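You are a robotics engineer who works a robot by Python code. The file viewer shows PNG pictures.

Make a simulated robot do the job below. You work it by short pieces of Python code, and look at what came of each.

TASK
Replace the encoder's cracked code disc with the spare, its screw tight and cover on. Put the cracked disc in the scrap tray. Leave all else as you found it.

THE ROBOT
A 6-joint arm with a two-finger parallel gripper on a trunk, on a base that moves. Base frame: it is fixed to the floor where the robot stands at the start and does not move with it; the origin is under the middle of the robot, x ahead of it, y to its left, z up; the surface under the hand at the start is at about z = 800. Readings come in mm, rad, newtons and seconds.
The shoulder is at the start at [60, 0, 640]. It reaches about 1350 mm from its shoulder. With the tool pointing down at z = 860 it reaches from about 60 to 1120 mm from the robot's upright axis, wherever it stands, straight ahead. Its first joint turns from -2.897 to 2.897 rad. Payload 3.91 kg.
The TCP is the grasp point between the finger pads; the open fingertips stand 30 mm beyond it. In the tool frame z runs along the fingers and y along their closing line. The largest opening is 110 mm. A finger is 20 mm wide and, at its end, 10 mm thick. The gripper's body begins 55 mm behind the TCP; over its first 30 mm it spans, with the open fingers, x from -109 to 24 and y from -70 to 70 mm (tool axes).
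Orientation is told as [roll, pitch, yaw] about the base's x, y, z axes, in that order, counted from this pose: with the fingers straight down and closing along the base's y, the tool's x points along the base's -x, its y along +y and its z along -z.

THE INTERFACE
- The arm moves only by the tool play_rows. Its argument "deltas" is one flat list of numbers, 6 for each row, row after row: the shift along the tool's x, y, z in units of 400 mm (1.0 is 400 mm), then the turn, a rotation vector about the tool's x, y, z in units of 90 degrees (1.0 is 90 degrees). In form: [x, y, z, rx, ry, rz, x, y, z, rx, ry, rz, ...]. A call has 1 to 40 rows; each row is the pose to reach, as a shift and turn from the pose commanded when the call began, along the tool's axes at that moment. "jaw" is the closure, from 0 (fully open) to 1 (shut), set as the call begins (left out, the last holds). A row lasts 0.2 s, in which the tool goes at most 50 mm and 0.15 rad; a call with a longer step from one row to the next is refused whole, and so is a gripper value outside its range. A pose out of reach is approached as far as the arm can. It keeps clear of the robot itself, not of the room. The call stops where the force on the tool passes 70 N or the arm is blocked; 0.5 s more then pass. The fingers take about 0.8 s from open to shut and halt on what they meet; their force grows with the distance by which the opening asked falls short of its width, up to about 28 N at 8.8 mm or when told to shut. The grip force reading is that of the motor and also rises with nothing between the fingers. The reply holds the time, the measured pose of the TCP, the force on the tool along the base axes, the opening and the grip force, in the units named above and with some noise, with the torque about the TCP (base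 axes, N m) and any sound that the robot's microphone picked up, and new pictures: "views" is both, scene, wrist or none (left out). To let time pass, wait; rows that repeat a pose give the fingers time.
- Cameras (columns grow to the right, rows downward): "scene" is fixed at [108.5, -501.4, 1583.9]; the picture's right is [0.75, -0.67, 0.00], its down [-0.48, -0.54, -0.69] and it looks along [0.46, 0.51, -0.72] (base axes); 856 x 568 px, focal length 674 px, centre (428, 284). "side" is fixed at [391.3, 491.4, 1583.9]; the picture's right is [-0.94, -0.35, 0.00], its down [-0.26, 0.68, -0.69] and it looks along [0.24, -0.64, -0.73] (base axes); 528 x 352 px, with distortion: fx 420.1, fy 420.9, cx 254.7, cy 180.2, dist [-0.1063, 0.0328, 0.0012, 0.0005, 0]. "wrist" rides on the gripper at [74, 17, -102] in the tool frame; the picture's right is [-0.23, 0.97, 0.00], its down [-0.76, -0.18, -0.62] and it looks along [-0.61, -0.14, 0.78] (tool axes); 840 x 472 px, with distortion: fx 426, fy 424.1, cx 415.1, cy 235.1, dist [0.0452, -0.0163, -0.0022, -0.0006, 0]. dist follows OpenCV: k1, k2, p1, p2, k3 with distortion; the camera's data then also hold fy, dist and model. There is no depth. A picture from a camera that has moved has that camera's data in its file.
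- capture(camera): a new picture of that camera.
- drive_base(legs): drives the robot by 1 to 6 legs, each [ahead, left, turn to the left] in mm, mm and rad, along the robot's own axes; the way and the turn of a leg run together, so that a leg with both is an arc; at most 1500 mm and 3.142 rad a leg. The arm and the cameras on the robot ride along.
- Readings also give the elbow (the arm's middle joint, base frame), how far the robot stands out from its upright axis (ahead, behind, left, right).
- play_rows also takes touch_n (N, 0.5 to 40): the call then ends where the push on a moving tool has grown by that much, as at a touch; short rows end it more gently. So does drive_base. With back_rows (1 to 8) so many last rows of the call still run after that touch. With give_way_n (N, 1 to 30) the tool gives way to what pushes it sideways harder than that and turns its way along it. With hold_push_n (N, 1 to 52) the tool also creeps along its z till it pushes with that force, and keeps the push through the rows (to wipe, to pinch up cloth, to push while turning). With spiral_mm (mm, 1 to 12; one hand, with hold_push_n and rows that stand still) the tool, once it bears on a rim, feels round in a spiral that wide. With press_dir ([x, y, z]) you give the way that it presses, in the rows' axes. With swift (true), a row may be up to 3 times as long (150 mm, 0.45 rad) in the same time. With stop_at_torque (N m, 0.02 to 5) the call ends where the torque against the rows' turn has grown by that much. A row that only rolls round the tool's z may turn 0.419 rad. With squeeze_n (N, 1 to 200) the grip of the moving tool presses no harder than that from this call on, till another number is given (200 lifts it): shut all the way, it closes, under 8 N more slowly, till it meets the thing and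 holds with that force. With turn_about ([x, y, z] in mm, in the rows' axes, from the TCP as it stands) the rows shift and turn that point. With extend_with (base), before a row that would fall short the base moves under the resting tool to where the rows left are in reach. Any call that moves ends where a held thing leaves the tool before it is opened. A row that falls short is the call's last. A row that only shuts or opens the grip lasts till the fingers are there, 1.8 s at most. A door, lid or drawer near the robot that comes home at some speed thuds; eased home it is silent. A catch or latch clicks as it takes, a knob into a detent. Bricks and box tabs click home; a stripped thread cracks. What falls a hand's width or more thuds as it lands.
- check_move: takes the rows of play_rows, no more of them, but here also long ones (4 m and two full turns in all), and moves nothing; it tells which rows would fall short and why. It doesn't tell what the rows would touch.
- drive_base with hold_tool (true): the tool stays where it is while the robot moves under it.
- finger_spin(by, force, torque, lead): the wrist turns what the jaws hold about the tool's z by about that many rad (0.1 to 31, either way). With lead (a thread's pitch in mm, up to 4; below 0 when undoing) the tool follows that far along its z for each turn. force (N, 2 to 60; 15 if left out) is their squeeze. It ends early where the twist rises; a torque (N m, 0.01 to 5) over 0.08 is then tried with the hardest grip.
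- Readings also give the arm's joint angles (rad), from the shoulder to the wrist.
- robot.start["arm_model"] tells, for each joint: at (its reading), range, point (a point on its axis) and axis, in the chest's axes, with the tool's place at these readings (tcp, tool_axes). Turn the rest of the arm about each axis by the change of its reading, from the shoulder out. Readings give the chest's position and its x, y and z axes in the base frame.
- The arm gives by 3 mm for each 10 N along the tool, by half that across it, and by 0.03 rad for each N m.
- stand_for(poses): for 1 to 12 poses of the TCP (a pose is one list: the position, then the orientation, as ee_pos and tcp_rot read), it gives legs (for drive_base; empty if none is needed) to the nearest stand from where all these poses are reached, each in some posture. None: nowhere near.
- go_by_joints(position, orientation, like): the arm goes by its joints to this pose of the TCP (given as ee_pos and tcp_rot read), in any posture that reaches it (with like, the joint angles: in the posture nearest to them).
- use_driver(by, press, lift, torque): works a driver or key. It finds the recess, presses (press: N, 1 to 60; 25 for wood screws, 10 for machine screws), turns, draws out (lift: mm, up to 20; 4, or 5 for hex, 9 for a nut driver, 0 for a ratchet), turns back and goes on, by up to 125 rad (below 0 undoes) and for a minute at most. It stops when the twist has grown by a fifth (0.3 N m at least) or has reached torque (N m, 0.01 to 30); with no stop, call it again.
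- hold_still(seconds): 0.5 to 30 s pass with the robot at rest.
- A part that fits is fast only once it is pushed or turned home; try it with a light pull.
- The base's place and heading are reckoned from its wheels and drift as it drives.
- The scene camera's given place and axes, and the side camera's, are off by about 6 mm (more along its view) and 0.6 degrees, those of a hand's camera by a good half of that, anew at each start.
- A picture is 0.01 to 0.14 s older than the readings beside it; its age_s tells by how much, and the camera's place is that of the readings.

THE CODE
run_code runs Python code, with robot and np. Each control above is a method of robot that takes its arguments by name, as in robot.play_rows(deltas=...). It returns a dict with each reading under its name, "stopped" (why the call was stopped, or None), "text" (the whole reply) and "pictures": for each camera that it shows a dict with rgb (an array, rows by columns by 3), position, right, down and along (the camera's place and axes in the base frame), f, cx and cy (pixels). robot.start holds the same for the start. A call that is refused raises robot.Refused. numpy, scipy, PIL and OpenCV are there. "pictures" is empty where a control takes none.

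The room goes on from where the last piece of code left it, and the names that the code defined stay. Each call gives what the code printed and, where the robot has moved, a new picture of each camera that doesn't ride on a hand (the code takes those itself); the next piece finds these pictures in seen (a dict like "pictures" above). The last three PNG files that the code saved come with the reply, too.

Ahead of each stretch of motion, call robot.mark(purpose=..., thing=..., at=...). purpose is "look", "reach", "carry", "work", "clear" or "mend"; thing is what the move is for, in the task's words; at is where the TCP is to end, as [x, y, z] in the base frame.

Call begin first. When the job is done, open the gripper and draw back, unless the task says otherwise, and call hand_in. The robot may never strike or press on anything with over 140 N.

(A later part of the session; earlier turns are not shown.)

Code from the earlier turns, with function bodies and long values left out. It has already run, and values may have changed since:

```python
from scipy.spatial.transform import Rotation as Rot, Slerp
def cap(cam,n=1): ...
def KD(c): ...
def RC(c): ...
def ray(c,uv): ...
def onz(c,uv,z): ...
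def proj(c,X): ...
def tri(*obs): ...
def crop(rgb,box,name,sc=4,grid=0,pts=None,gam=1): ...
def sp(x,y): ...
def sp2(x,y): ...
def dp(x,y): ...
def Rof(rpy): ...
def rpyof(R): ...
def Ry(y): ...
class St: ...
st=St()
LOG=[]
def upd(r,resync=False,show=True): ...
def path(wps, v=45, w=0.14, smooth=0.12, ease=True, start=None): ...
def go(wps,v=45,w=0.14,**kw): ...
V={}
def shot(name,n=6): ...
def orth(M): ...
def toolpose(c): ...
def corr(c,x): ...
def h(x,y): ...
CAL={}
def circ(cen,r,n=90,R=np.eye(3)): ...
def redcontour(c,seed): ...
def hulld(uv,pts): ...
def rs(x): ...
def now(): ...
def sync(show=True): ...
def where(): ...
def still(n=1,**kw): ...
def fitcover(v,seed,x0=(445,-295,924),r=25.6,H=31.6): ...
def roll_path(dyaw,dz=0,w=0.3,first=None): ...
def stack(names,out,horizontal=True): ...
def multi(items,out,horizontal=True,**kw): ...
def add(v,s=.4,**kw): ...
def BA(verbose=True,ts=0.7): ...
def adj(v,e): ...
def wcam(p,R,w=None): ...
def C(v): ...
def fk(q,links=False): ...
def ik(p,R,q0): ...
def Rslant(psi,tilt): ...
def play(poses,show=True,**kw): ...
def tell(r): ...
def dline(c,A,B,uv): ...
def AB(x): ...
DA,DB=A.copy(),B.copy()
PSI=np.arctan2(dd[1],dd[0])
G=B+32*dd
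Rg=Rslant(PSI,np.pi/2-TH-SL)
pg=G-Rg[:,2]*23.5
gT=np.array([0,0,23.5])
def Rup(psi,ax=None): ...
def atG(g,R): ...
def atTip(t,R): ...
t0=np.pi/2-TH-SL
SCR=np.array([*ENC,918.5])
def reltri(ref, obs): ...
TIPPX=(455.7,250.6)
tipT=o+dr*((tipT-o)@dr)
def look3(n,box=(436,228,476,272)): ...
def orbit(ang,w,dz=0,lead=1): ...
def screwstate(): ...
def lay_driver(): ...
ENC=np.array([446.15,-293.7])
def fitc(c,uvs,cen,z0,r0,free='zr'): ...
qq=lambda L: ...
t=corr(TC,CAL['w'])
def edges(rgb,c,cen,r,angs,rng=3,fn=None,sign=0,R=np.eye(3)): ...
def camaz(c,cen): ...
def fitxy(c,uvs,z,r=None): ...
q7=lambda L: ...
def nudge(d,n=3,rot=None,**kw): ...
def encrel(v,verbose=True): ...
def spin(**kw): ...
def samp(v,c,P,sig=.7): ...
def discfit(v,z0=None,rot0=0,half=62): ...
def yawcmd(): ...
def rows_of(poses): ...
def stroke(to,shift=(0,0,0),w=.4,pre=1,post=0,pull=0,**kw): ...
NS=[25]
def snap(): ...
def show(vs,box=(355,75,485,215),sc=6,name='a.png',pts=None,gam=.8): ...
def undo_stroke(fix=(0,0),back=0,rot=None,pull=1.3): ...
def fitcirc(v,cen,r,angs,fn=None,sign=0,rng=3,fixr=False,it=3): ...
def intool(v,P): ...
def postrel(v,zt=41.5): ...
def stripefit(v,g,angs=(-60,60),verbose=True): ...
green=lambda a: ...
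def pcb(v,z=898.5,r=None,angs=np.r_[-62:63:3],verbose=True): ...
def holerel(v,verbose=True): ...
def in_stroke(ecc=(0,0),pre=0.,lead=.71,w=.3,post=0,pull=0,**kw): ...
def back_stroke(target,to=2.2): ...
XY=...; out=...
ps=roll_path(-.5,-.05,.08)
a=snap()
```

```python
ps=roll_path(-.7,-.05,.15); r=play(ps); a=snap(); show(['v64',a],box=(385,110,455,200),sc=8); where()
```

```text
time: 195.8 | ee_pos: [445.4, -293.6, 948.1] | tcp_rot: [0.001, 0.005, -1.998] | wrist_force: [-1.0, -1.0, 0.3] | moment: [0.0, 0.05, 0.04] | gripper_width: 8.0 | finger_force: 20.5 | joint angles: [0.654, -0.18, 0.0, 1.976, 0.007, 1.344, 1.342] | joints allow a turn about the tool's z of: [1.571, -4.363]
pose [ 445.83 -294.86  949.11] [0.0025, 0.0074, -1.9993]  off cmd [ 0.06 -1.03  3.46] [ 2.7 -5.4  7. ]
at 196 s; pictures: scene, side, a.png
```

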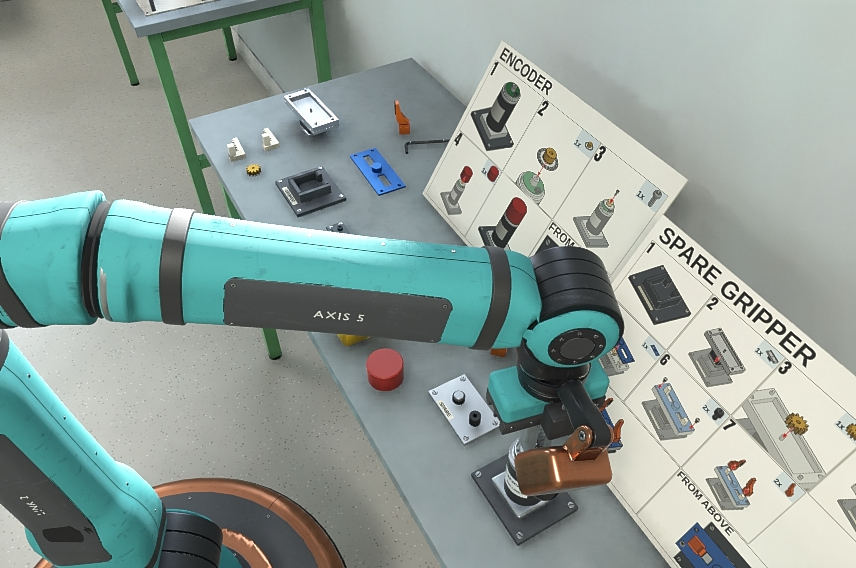

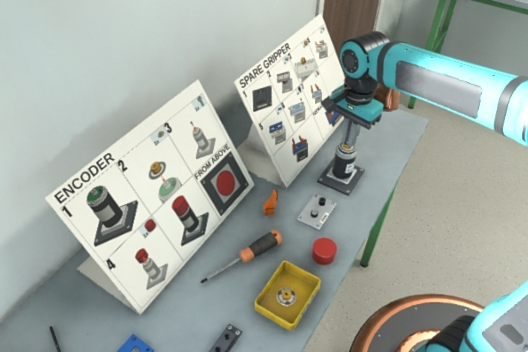

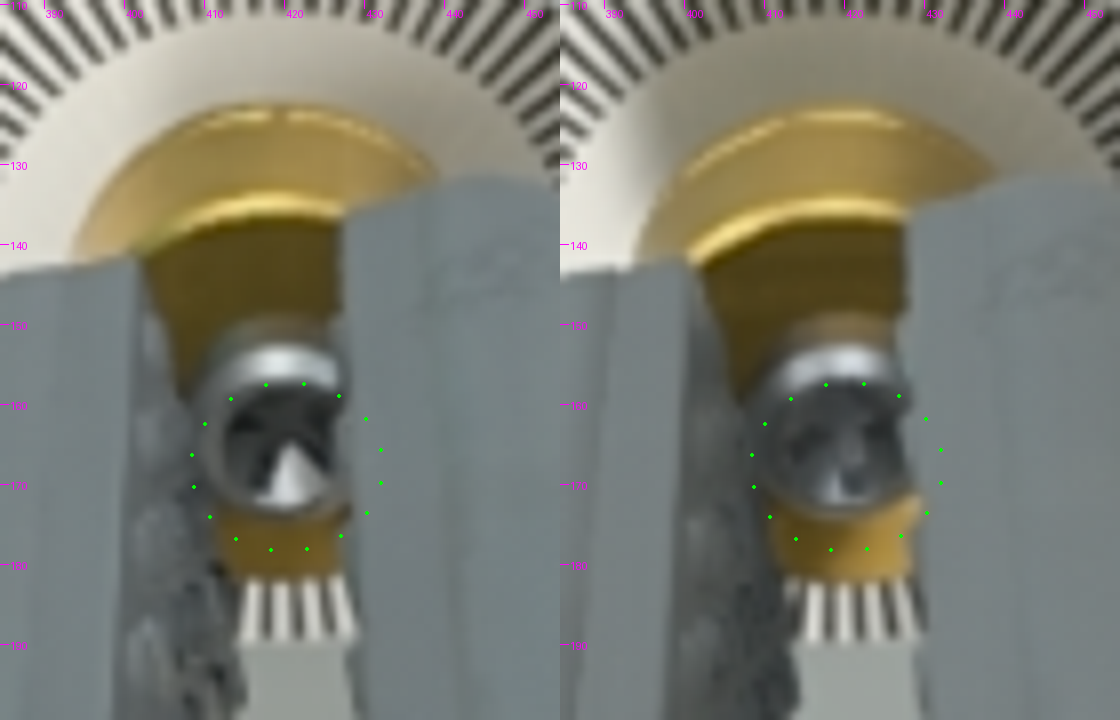

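```python
robot.mark(purpose='clear',thing="screw",at=[float(x) for x in st.cp+[0,0,25]])
still(1,jaw=1-50/110); a=snap(); SNUG=a
p,R=now(); st.cp=st.cp+[.3,0,1.2]
robot.mark(purpose='reach',thing="screwdriver",at=[float(x) for x in pg])
go([(st.cp+[0,0,25],st.cR),([480,-200,990],Ry(-.6)),([515,-110,975],Rslant(.45,.2)),(pg+[0,0,70],Rg),(pg+[0,0,30],Rg)]); where(); b=snap()
show([a],box=(385,110,455,200),sc=8)
crop(V[b]['rgb'],(300,0,560,260),'b.png',4,20,pts=proj(C(b),[DA,DB,G,CAL['X']['hole']]))
```

```text
time: 196.6 | ee_pos: [445.8, -293.6, 947.8] | tcp_rot: [-0.001, 0.005, -1.999] | wrist_force: [0.0, 0.0, 0.4] | mean force: [-0.26, -0.36, 0.28] | moment: [-0.03, 0.0, -0.02] | gripper_width: 50.0 | finger_force: 0.1 | joint angles: [0.654, -0.178, 0.0, 1.976, 0.005, 1.346, 1.344] | joints allow a turn about the tool's z of: [1.571, -4.363]
time: 202.2 | ee_pos: [554.1, -22.6, 865.4] | tcp_rot: [-0.004, -0.605, 0.961] | wrist_force: [-0.5, -0.4, 0.1] | moment: [0.0, 0.03, 0.04] | gripper_width: 50.0 | finger_force: 0.1 | joint angles: [0.272, -0.201, 0.0, 2.22, 0.686, 1.011, -1.574] | joints allow a turn about the tool's z of: [4.538, -1.396]
pose [553.62 -23.54 863.94] [-0.0044, -0.6063, 0.9625]  off cmd [-1.84  0.74  1.18] [ 0.4 -4.7  3.1]
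at 202 s; pictures: scene, side, a.png, b.png
```

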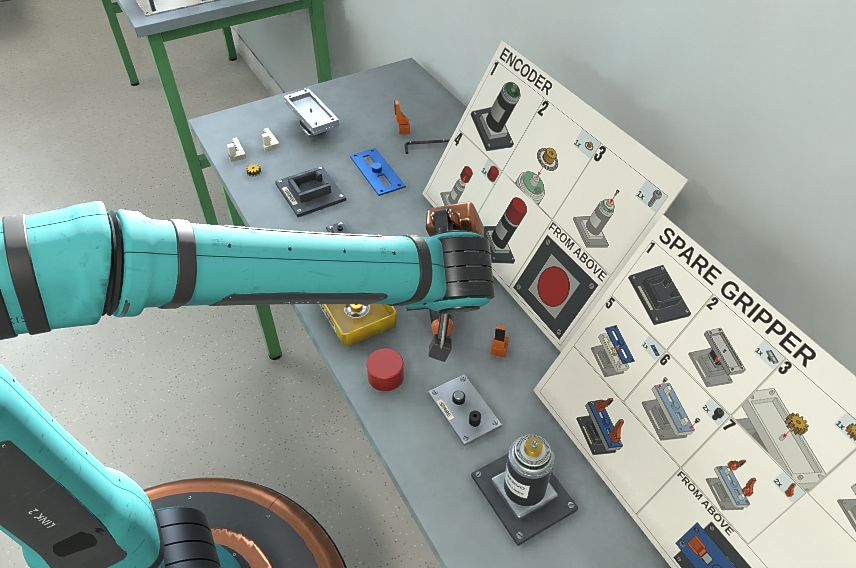

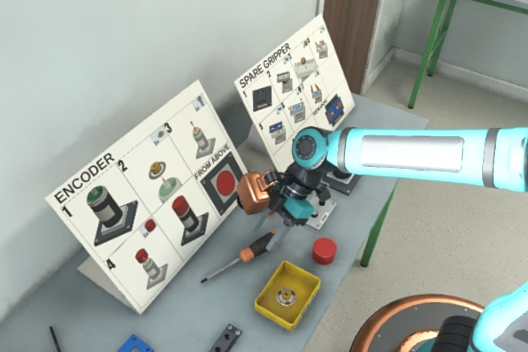

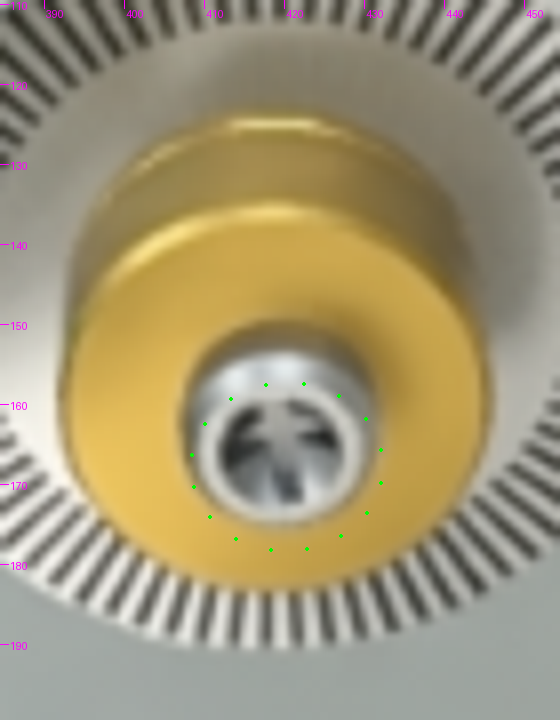

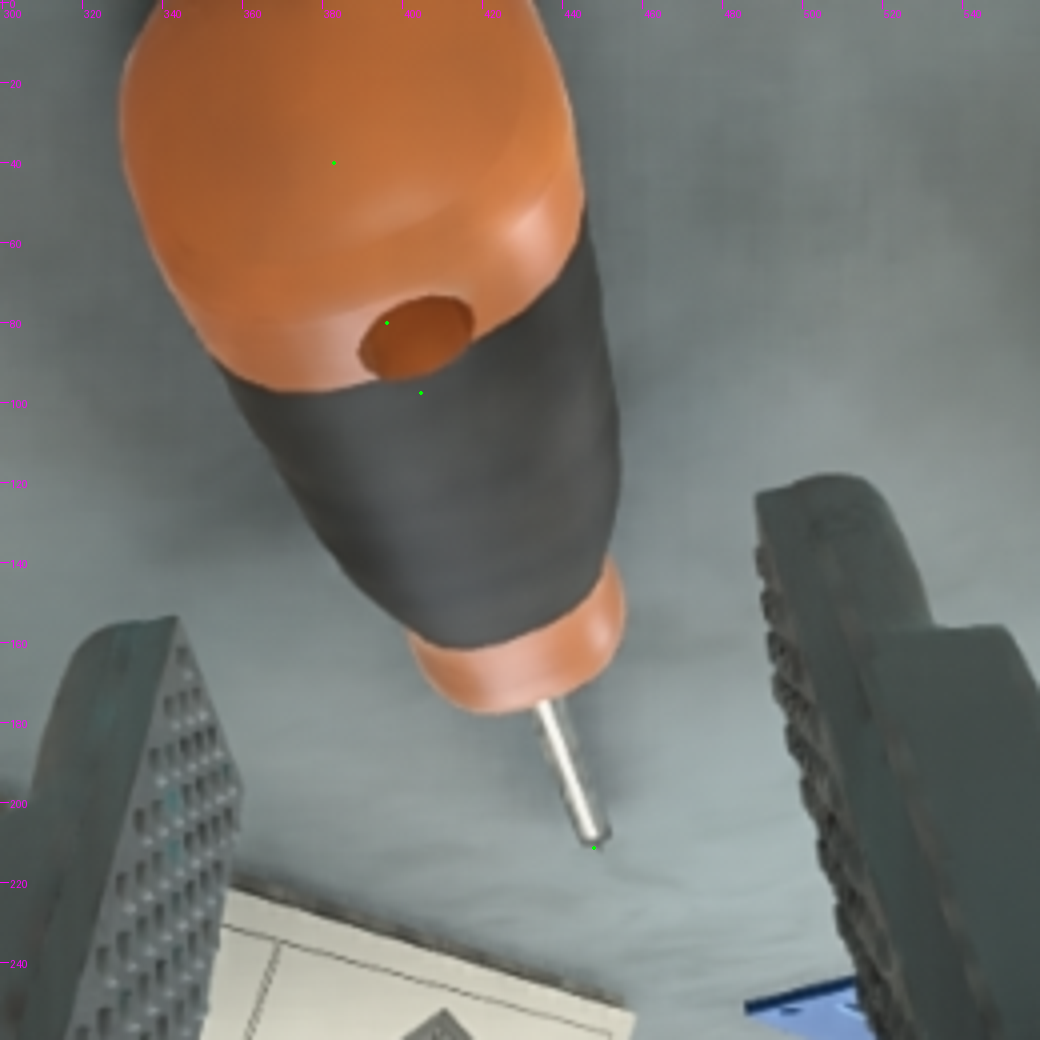

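```python
st.cp=st.cp+[-.6,.3,1.5]
go([(pg,Rg)],v=12); where()
DRV_PICK=(st.cp.copy(),st.cR.copy())
still(1,jaw=1.0); a=snap()
PS1=np.deg2rad(70)
wps=[atG(G+[0,0,50],Rg),atG([540,-60,990],Rslant(PSI,t0-.52)),atG([490,-190,1090],Rslant(PSI+.12,t0-1.13)),atTip([ENC[0]+2,ENC[1]+6,937],Rup(PS1)),atTip([ENC[0],ENC[1]-1.5,929],Rup(PS1))]
ps=path(wps,v=40,w=.13); print(np.array([p+R@tipT for p,R in ps[-5:]]).round())
robot.mark(purpose='carry',thing="screwdriver",at=[float(x) for x in wps[-1][0]])
play(ps); where(); screwstate(); look3('69'); NS[0]=69
multi([(V[k]['rgb'],(440,230,470,260),20) for k in('v11',a)],'a.png',grid=5,pts=[TIPPX])
```

```text
time: 203.4 | ee_pos: [555.0, -23.1, 833.1] | tcp_rot: [0.0, -0.605, 0.96] | wrist_force: [0.3, -1.2, -0.8] | moment: [0.04, -0.03, 0.03] | gripper_width: 50.0 | finger_force: 0.1 | joint angles: [0.271, -0.175, 0.0, 2.26, 0.712, 0.962, -1.623] | joints allow a turn about the tool's z of: [4.538, -1.396]
pose [554.97 -23.56 833.29] [-0.0024, -0.6052, 0.9587]  off cmd [-0.48  0.72  0.52] [ 0.4 -2.7  0.4]
time: 204.4 | ee_pos: [555.1, -22.9, 833.0] | tcp_rot: [-0.001, -0.603, 0.961] | wrist_force: [-0.9, -1.7, -0.5] | mean force: [-0.21, -0.18, 0.24] | moment: [-0.01, 0.03, 0.02] | gripper_width: 32.9 | finger_force: 28.1 | joint angles: [0.271, -0.175, 0.0, 2.258, 0.71, 0.963, -1.62] | joints allow a turn about the tool's z of: [4.538, -1.396]
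[[ 517. -141.  939.]
 [ 496. -185.  939.]
 [ 474. -232.  937.]
 [ 453. -278.  935.]
 [ 446. -295.  929.]]
time: 207.9 | ee_pos: [452.6, -278.2, 1100.8] | tcp_rot: [0.012, 0.894, 1.234] | wrist_force: [0.2, 0.6, -0.6] | moment: [0.02, -0.04, -0.01] | gripper_width: 32.8 | finger_force: 27.2 | joint angles: [0.278, -0.223, 0.0, 1.873, -0.89, 1.578, -1.471] | joints allow a turn about the tool's z of: [4.363, -1.396]
pose [ 452.08 -277.09 1100.57] [0.0133, 0.8933, 1.2347]  off cmd [-0.46  0.91 -0.4 ] [ 2.1 -0.7  2.6]
tip [ 445.85 -293.94  928.56] cmd tip [ 446.15 -295.2   929.  ] yaw 1.235 1.232 F [ 0.2  0.6 -0.6] M tip [-0.093 -0.002 -0.01 ]
at 208 s; pictures: scene, side, l69.png, a.png
```

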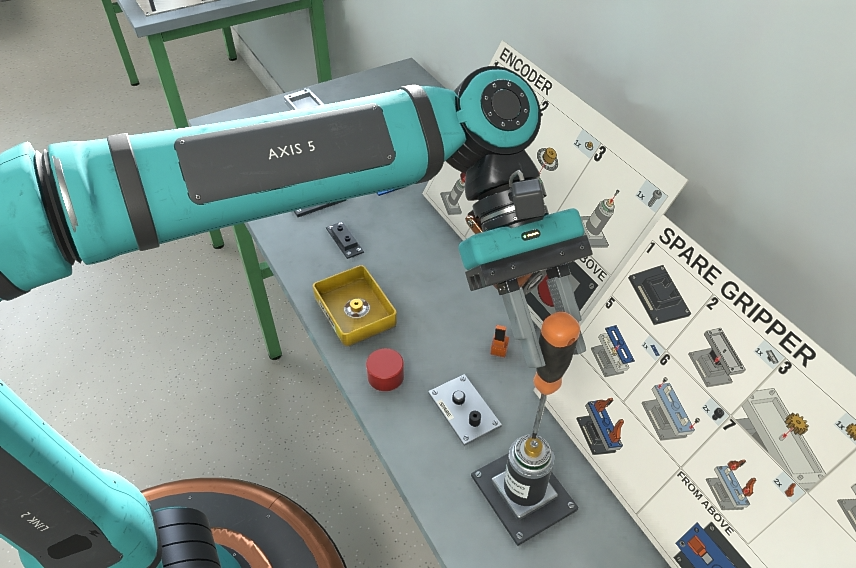

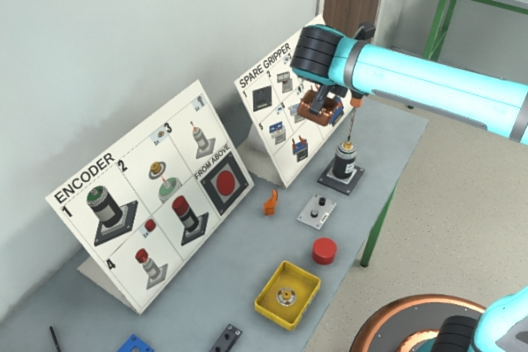

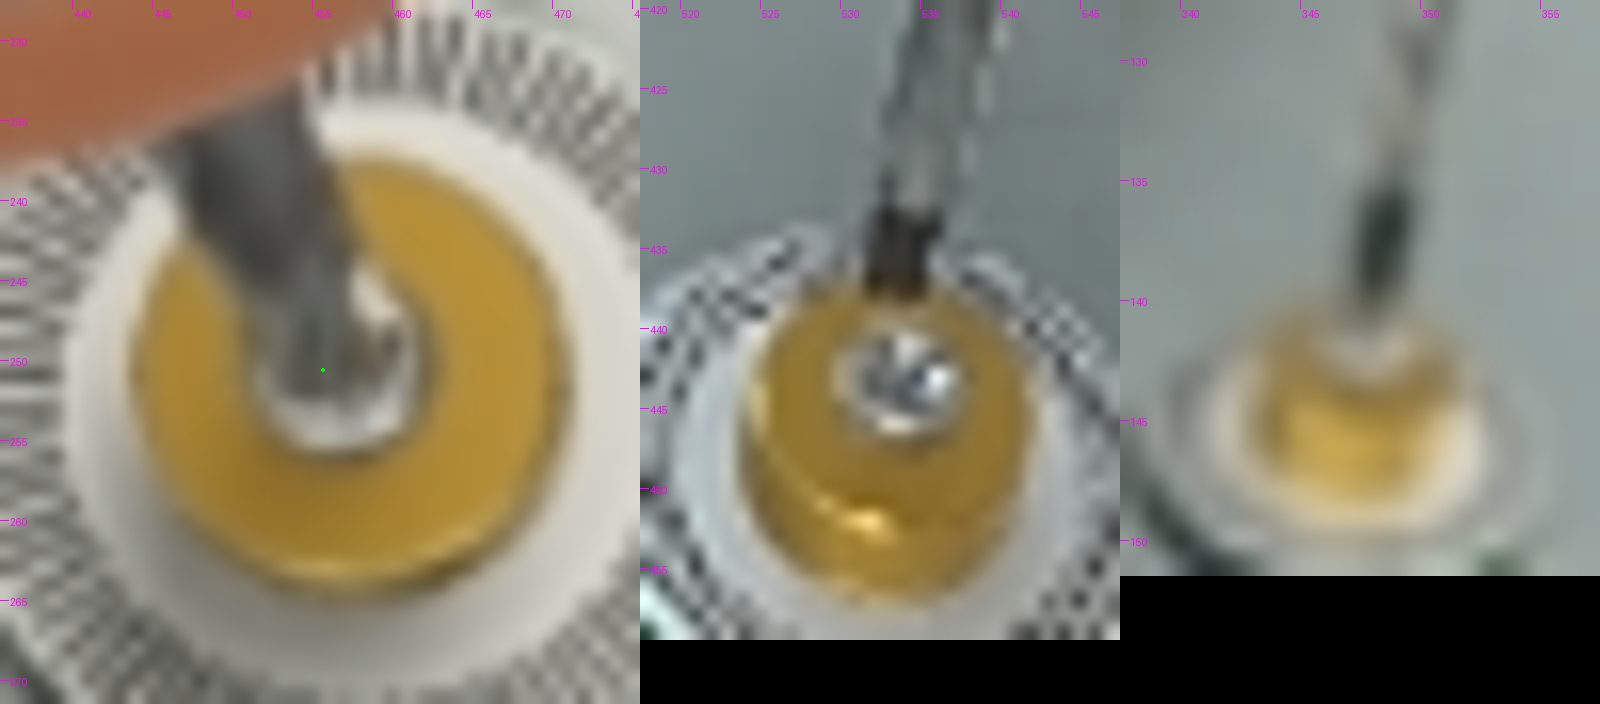

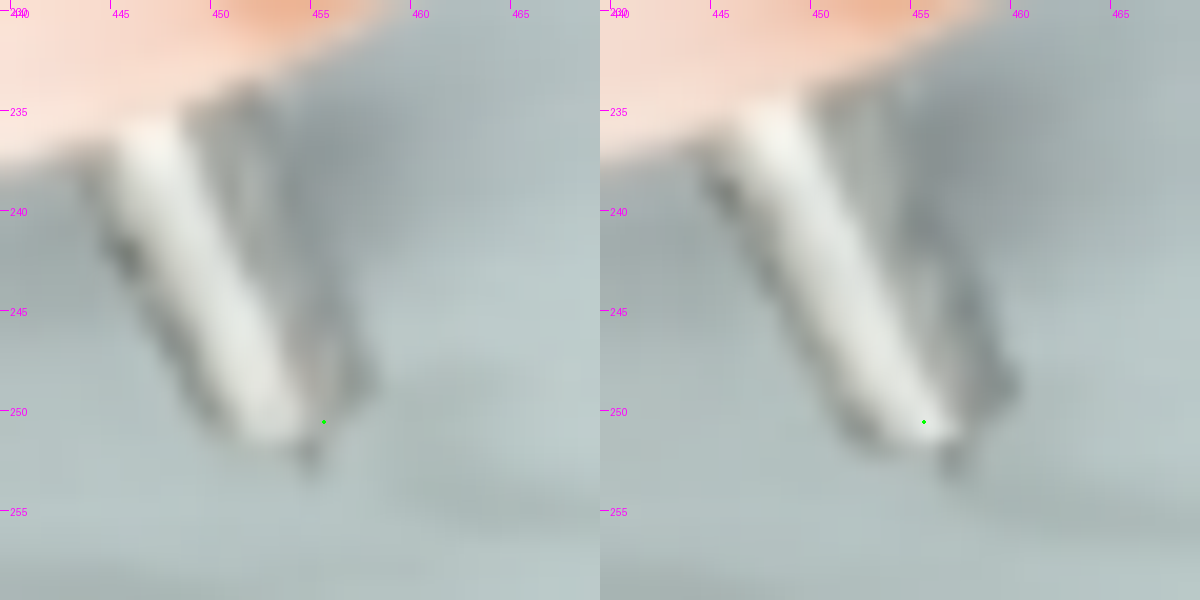

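```python
TIPPX=(456.5,250.5)
d,r=reltri(SCR,[(C('v69'),(456.5,249.6),TIPPX,1.5),(C('S69'),(533.7,442.4),(533.3,438.2),1),(C('D69'),(347.6,141.2),(348.1,140.0),.7)]); print(d,r)
o,dr=ray(t,TIPPX); tipT=o+dr*((tipT-o)@dr); axT=(tipT-gT)/np.linalg.norm(tipT-gT)
b=st.cp-np.array([d[0],d[1],0])*0.7
robot.mark(purpose='work',thing="screw",at=[float(x) for x in b-[0,0,8]])
play([(b-[0,0,z],st.cR) for z in(1,2.5,4,5,6,7,8,9,10,11,12,13)],touch_n=5); screwstate(); look3('70')
```

```text
[0.381 1.71  6.232] [ 0.084  0.027  0.105  0.062 -0.279 -0.243]
time: 210.5 | ee_pos: [452.8, -280.3, 1091.6] | tcp_rot: [0.009, 0.894, 1.234] | wrist_force: [0.7, -0.8, 0.9] | moment: [-0.08, -0.03, 0.02] | gripper_width: 32.8 | finger_force: 27.8 | joint angles: [0.284, -0.223, 0.0, 1.888, -0.89, 1.56, -1.463] | joints allow a turn about the tool's z of: [4.363, -1.396] | stopped in row 11: the force on the tool changed by as much as was asked; the commanded pose now lies on the row's line, as far along as the tool got
tip [ 445.49 -298.16  919.45] cmd tip [ 445.36 -296.06  919.9 ] yaw 1.233 1.232 F [ 0.7 -0.8  0.9] M tip [0.073 0.085 0.003]
at 210 s; pictures: scene, side, l70.png
```

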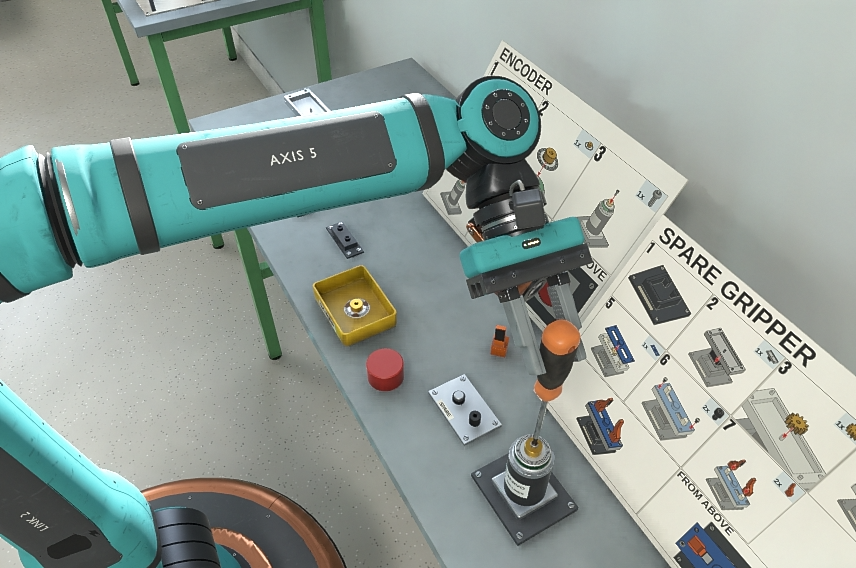

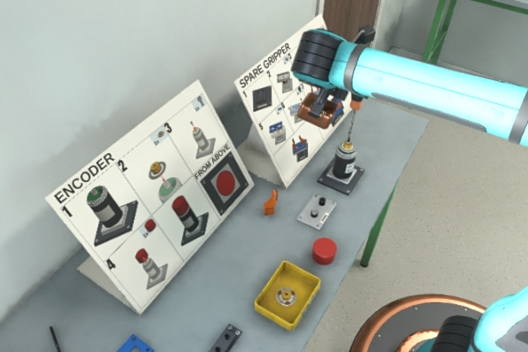

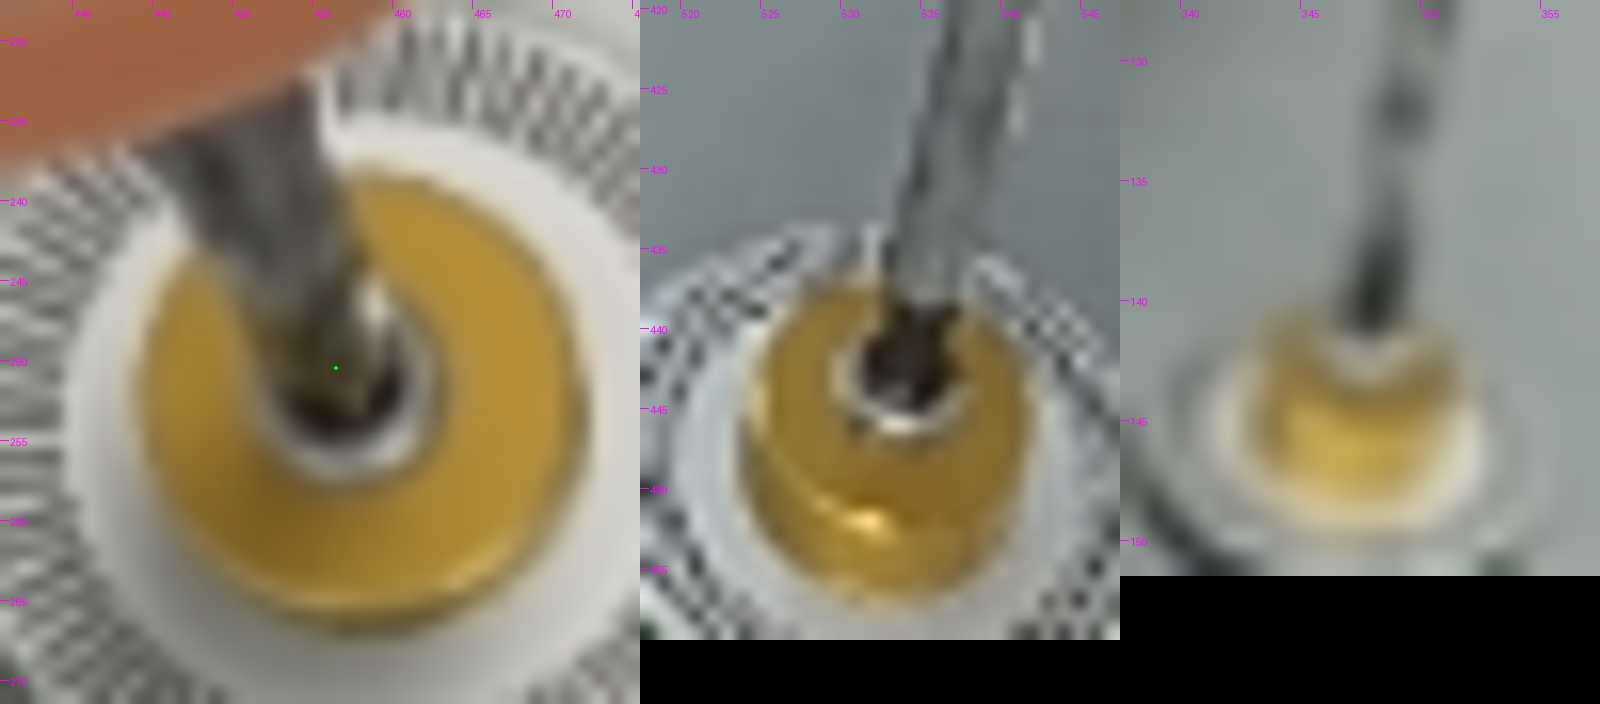

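```python
def Mz():
    p,R=now(); Fv=np.array(st.r['wrist_force']);M=np.array(st.r['moment']); return (M-np.cross(R@tipT/1000,Fv))[2]
Z_ENG=st.cp[2]
r=play(orbit(-0.28,0.04,lead=3),hold_push_n=12,press_dir=[float(x) for x in axT],stop_at_torque=0.25); screwstate()
if not r['stopped'] and Mz()<.2:
    ps=orbit(-0.28,0.04,lead=0); print(robot.check_move(deltas=rows_of(ps))['text'])
    r=play(ps,hold_push_n=12,press_dir=[float(x) for x in axT],stop_at_torque=0.18); screwstate()
look3('71')
```

```text
time: 213.1 | ee_pos: [456.7, -280.9, 1091.4] | tcp_rot: [0.009, 0.896, 0.959] | wrist_force: [-0.8, -0.9, 8.2] | moment: [-0.12, 0.16, 0.04] | gripper_width: 32.8 | finger_force: 27.3 | joint angles: [0.3, -0.143, 0.0, 1.822, -0.852, 1.751, -1.286] | joints allow a turn about the tool's z of: [4.189, -1.571]
tip [ 445.98 -296.66  918.33] cmd tip [ 445.36 -296.06  919.9 ] yaw 0.956 0.952 F [-0.8 -0.9  8.2] M tip [ 0.157 -0.066  0.042]
every row is in reach
time: 216.4 | ee_pos: [460.1, -284.4, 1091.1] | tcp_rot: [0.021, 0.903, 0.71] | wrist_force: [0.7, 0.0, 0.7] | moment: [-0.02, 0.0, 0.02] | gripper_width: 32.8 | finger_force: 27.7 | joint angles: [0.335, -0.072, 0.0, 1.752, -0.789, 1.916, -1.134] | joints allow a turn about the tool's z of: [3.665, -1.396] | stopped in row 8: the torque grew by the amount asked; the commanded pose is now the measured one
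tip [ 444.17 -296.61  918.74] cmd tip [ 445.36 -296.07  919.9 ] yaw 0.707 0.704 F [0.7 0.  0.7] M tip [-0.012  0.109  0.012]
at 216 s; pictures: scene, side, l71.png
```

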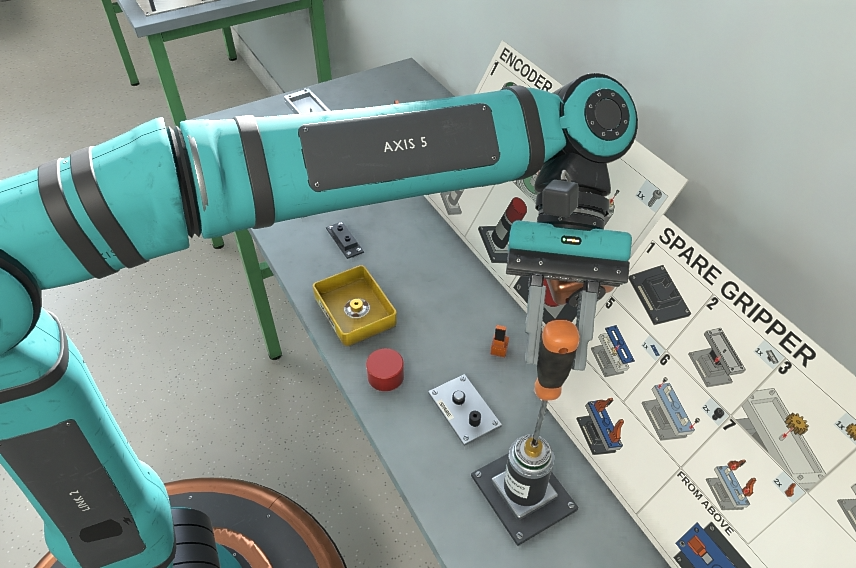

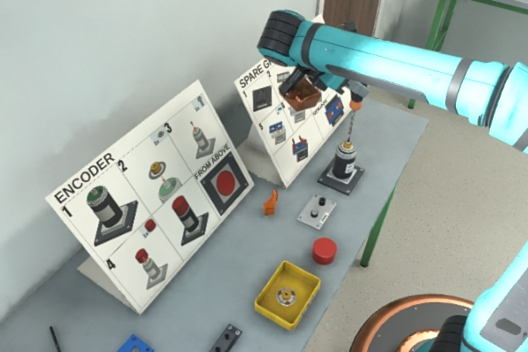

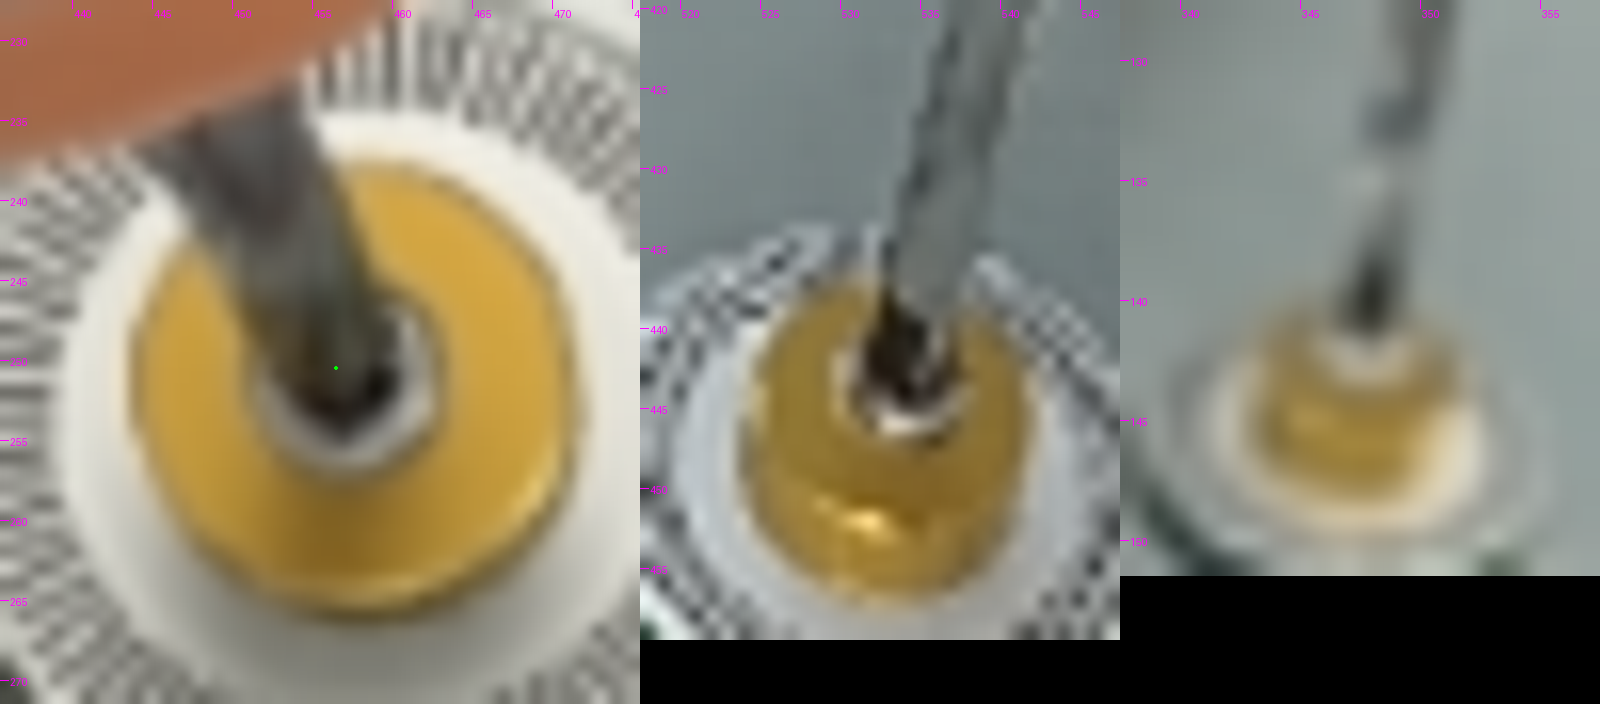

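```python
for i in range(6):
    r=play(orbit(-0.02 if i==0 else -0.016,0.011,lead=5 if i==0 else 0),hold_push_n=14,press_dir=[float(x) for x in axT],stop_at_torque=0.4,show=False); screwstate(); print(r['stopped'],r.get('heard'),r['joint angles'][5])
    if r['stopped'] or Mz()>.28: break
look3('72')
```

```text
tip [ 445.15 -296.7   919.32] cmd tip [ 445.36 -296.07  919.9 ] yaw 0.693 0.684 F [-0.8 -0.4 14.3] M tip [ 0.048 -0.153  0.183]
None None 1.927
tip [ 443.44 -295.44  920.37] cmd tip [ 445.36 -296.07  919.9 ] yaw 0.68 0.668 F [ 0.   0.8 13.7] M tip [-0.028 -0.129  0.233]
None None 1.936
tip [ 444.84 -296.23  919.85] cmd tip [ 445.36 -296.07  919.9 ] yaw 0.66 0.652 F [ 0.2 -0.2 13.3] M tip [0.076 0.096 0.204]
None None 1.943
tip [ 443.56 -297.29  918.74] cmd tip [ 445.36 -296.07  919.9 ] yaw 0.652 0.636 F [-0.8 -0.2 14. ] M tip [ 0.051 -0.124  0.225]
None None 1.951
tip [ 443.99 -296.47  919.15] cmd tip [ 445.36 -296.07  919.9 ] yaw 0.631 0.62 F [-0.5  0.2 13.4] M tip [ 0.01  -0.117  0.218]
None None 1.963
tip [ 444.51 -295.68  918.52] cmd tip [ 445.36 -296.07  919.9 ] yaw 0.622 0.604 F [ 0.4  1.3 13.6] M tip [-0.083 -0.029  0.259]
None None 1.97
at 222 s; pictures: scene, side, l72.png
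```

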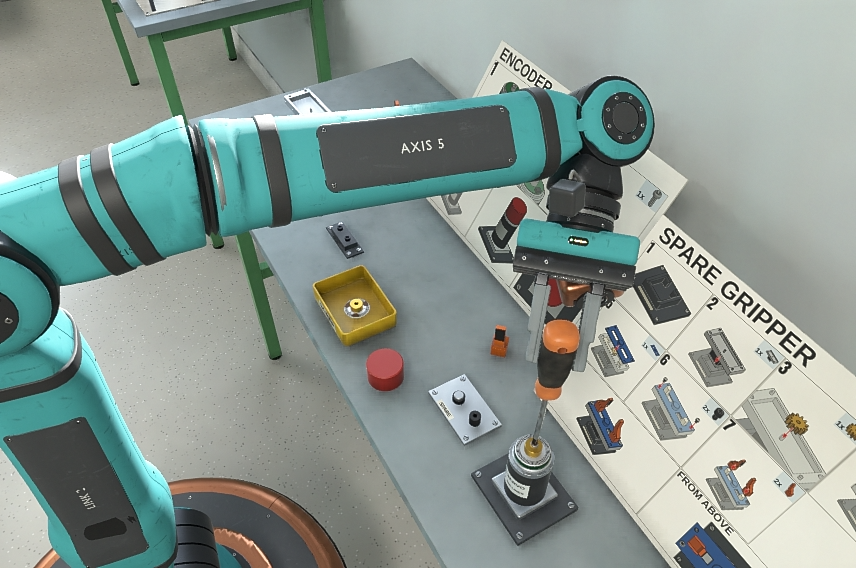

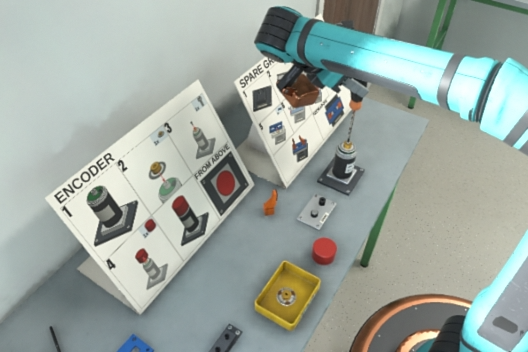

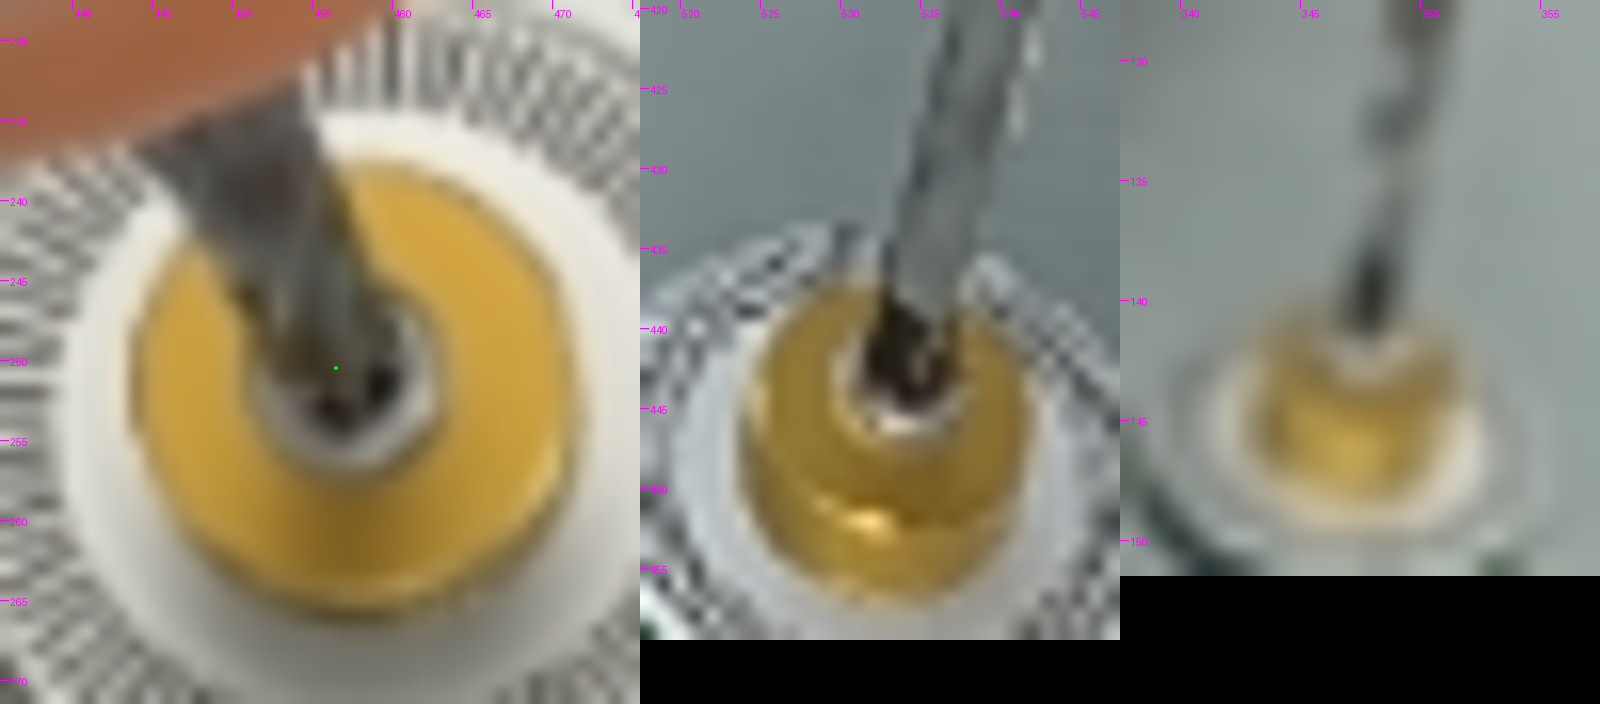

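```python
multi([(V[k]['rgb'],(511,430,555,470),10) for k in('S69','S70','S71','S72')],'a.png',grid=10)
multi([(V[k]['rgb'],(425,225,490,285),9) for k in('v70','v71','v72')],'b.png',grid=10)
ks=['S69','S70','S71','S72']
for a_,b_ in zip(ks,ks[1:]):
    d=V[a_]['rgb'].astype(float)-V[b_]['rgb']; print(a_,b_,d[455:465,520:548].std().round(1))
for v in('v69','v70','v71','v72'):
    c=C(v); o=fitcirc(v,onz(c,(457.6,251.6),915),9.75,np.arange(-110,111,5),fn=lambda a:a[...,2],sign=1,fixr=True)
    an=camaz(c,ENC)+np.deg2rad(np.arange(-100,100,.25)); z=0
    for r_ in(15.5,16.5,17.5):
        I,_=samp(v,c,np.array([*o[0][:2],905.2])+np.c_[r_*np.cos(an),r_*np.sin(an),0*an],sig=.01); z+=((I-I.mean())*np.exp(-72j*an)).mean()
    print(v,round(abs(z),1),round(np.rad2deg(-np.angle(z))/72,2))
print([l.get('heard') for l in LOG if l.get('heard')])
```

```text
S69 S70 2.3
S70 S71 5.9
S71 S72 10.0
v69 6.1 -0.58
v70 1.8 -1.4
v71 5.3 -1.26
v72 6.1 -1.42
['pop']
at 222 s; pictures: a.png, b.png
```

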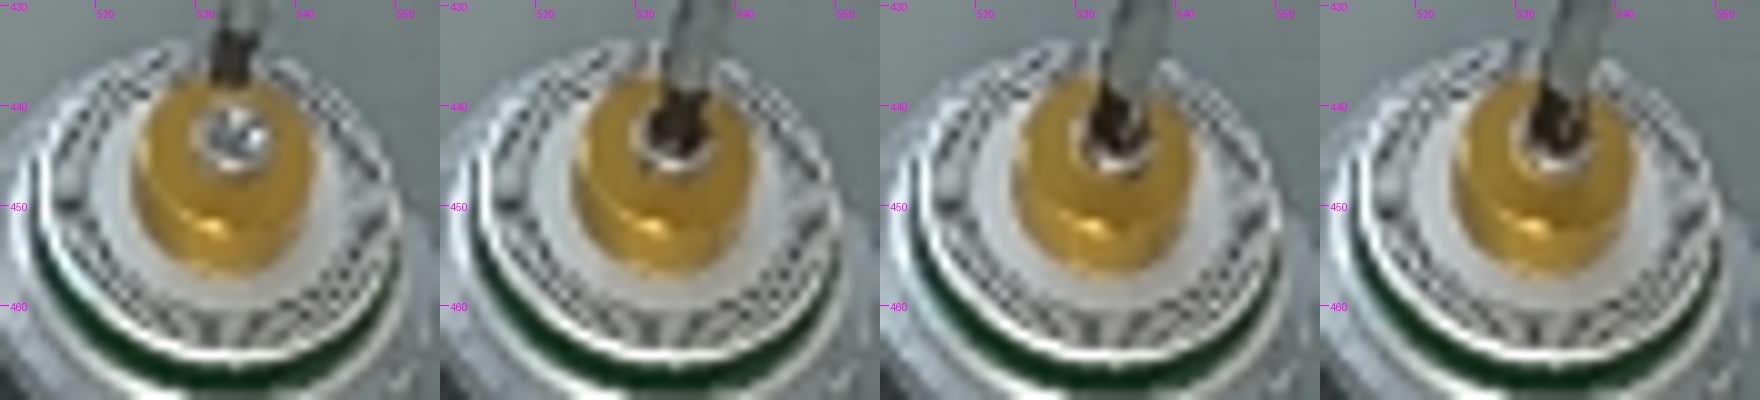

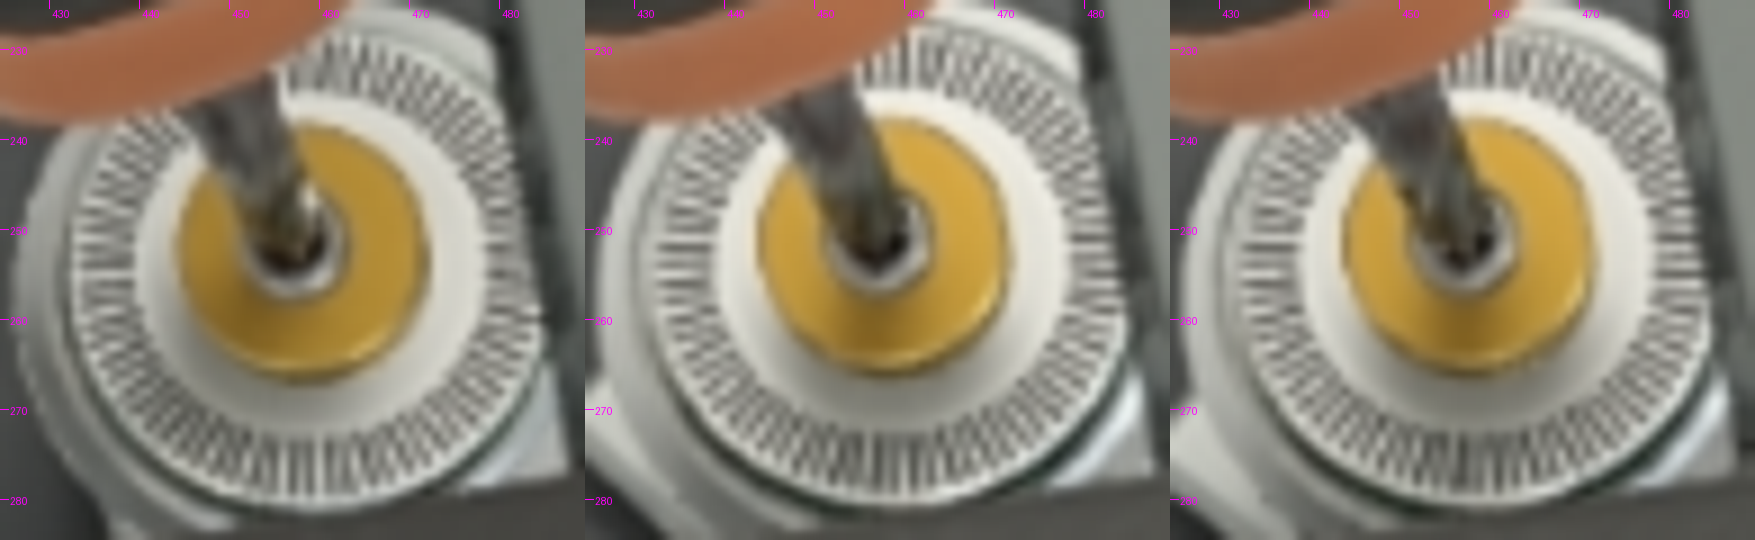

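```python
st.cp=st.cp-[0,0,4.5]
tp=st.cp+st.cR@tipT; Rz=lambda a:Rot.from_euler('z',a).as_matrix(); R1=st.cR.copy(); tot=2.27-rpyof(R1)[2]
ps=[atTip(tp+[0,0,3],Rz(.03)@R1),atTip(tp+[0,0,8],Rz(.05)@R1),atTip(tp+[0,0,12],Rz(.08)@R1)]
ps+=[atTip(tp+[1.0*s,0.5*s,12],Rz(.08+(tot-.08)*s)@R1) for s in np.r_[np.arange(1,13)/12.5,1]]
print(robot.check_move(deltas=rows_of(ps))['text'])
play(ps); screwstate(); look3('73')
```

```text
every row is in reach
time: 225.8 | ee_pos: [435.0, -280.7, 1100.1] | tcp_rot: [0.024, 0.892, 2.277] | wrist_force: [0.8, 0.2, -0.2] | moment: [0.04, 0.02, -0.02] | gripper_width: 32.8 | finger_force: 28.3 | joint angles: [0.517, -0.48, 0.0, 2.059, -0.429, 0.754, -2.595] | joints allow a turn about the tool's z of: [5.585, -0.349]
tip [ 444.56 -294.31  926.4 ] cmd tip [ 446.36 -295.57  927.4 ] yaw 2.278 2.27 F [ 0.8  0.2 -0.2] M tip [ 0.003  0.156 -0.033]
at 226 s; pictures: scene, side, l73.png
```

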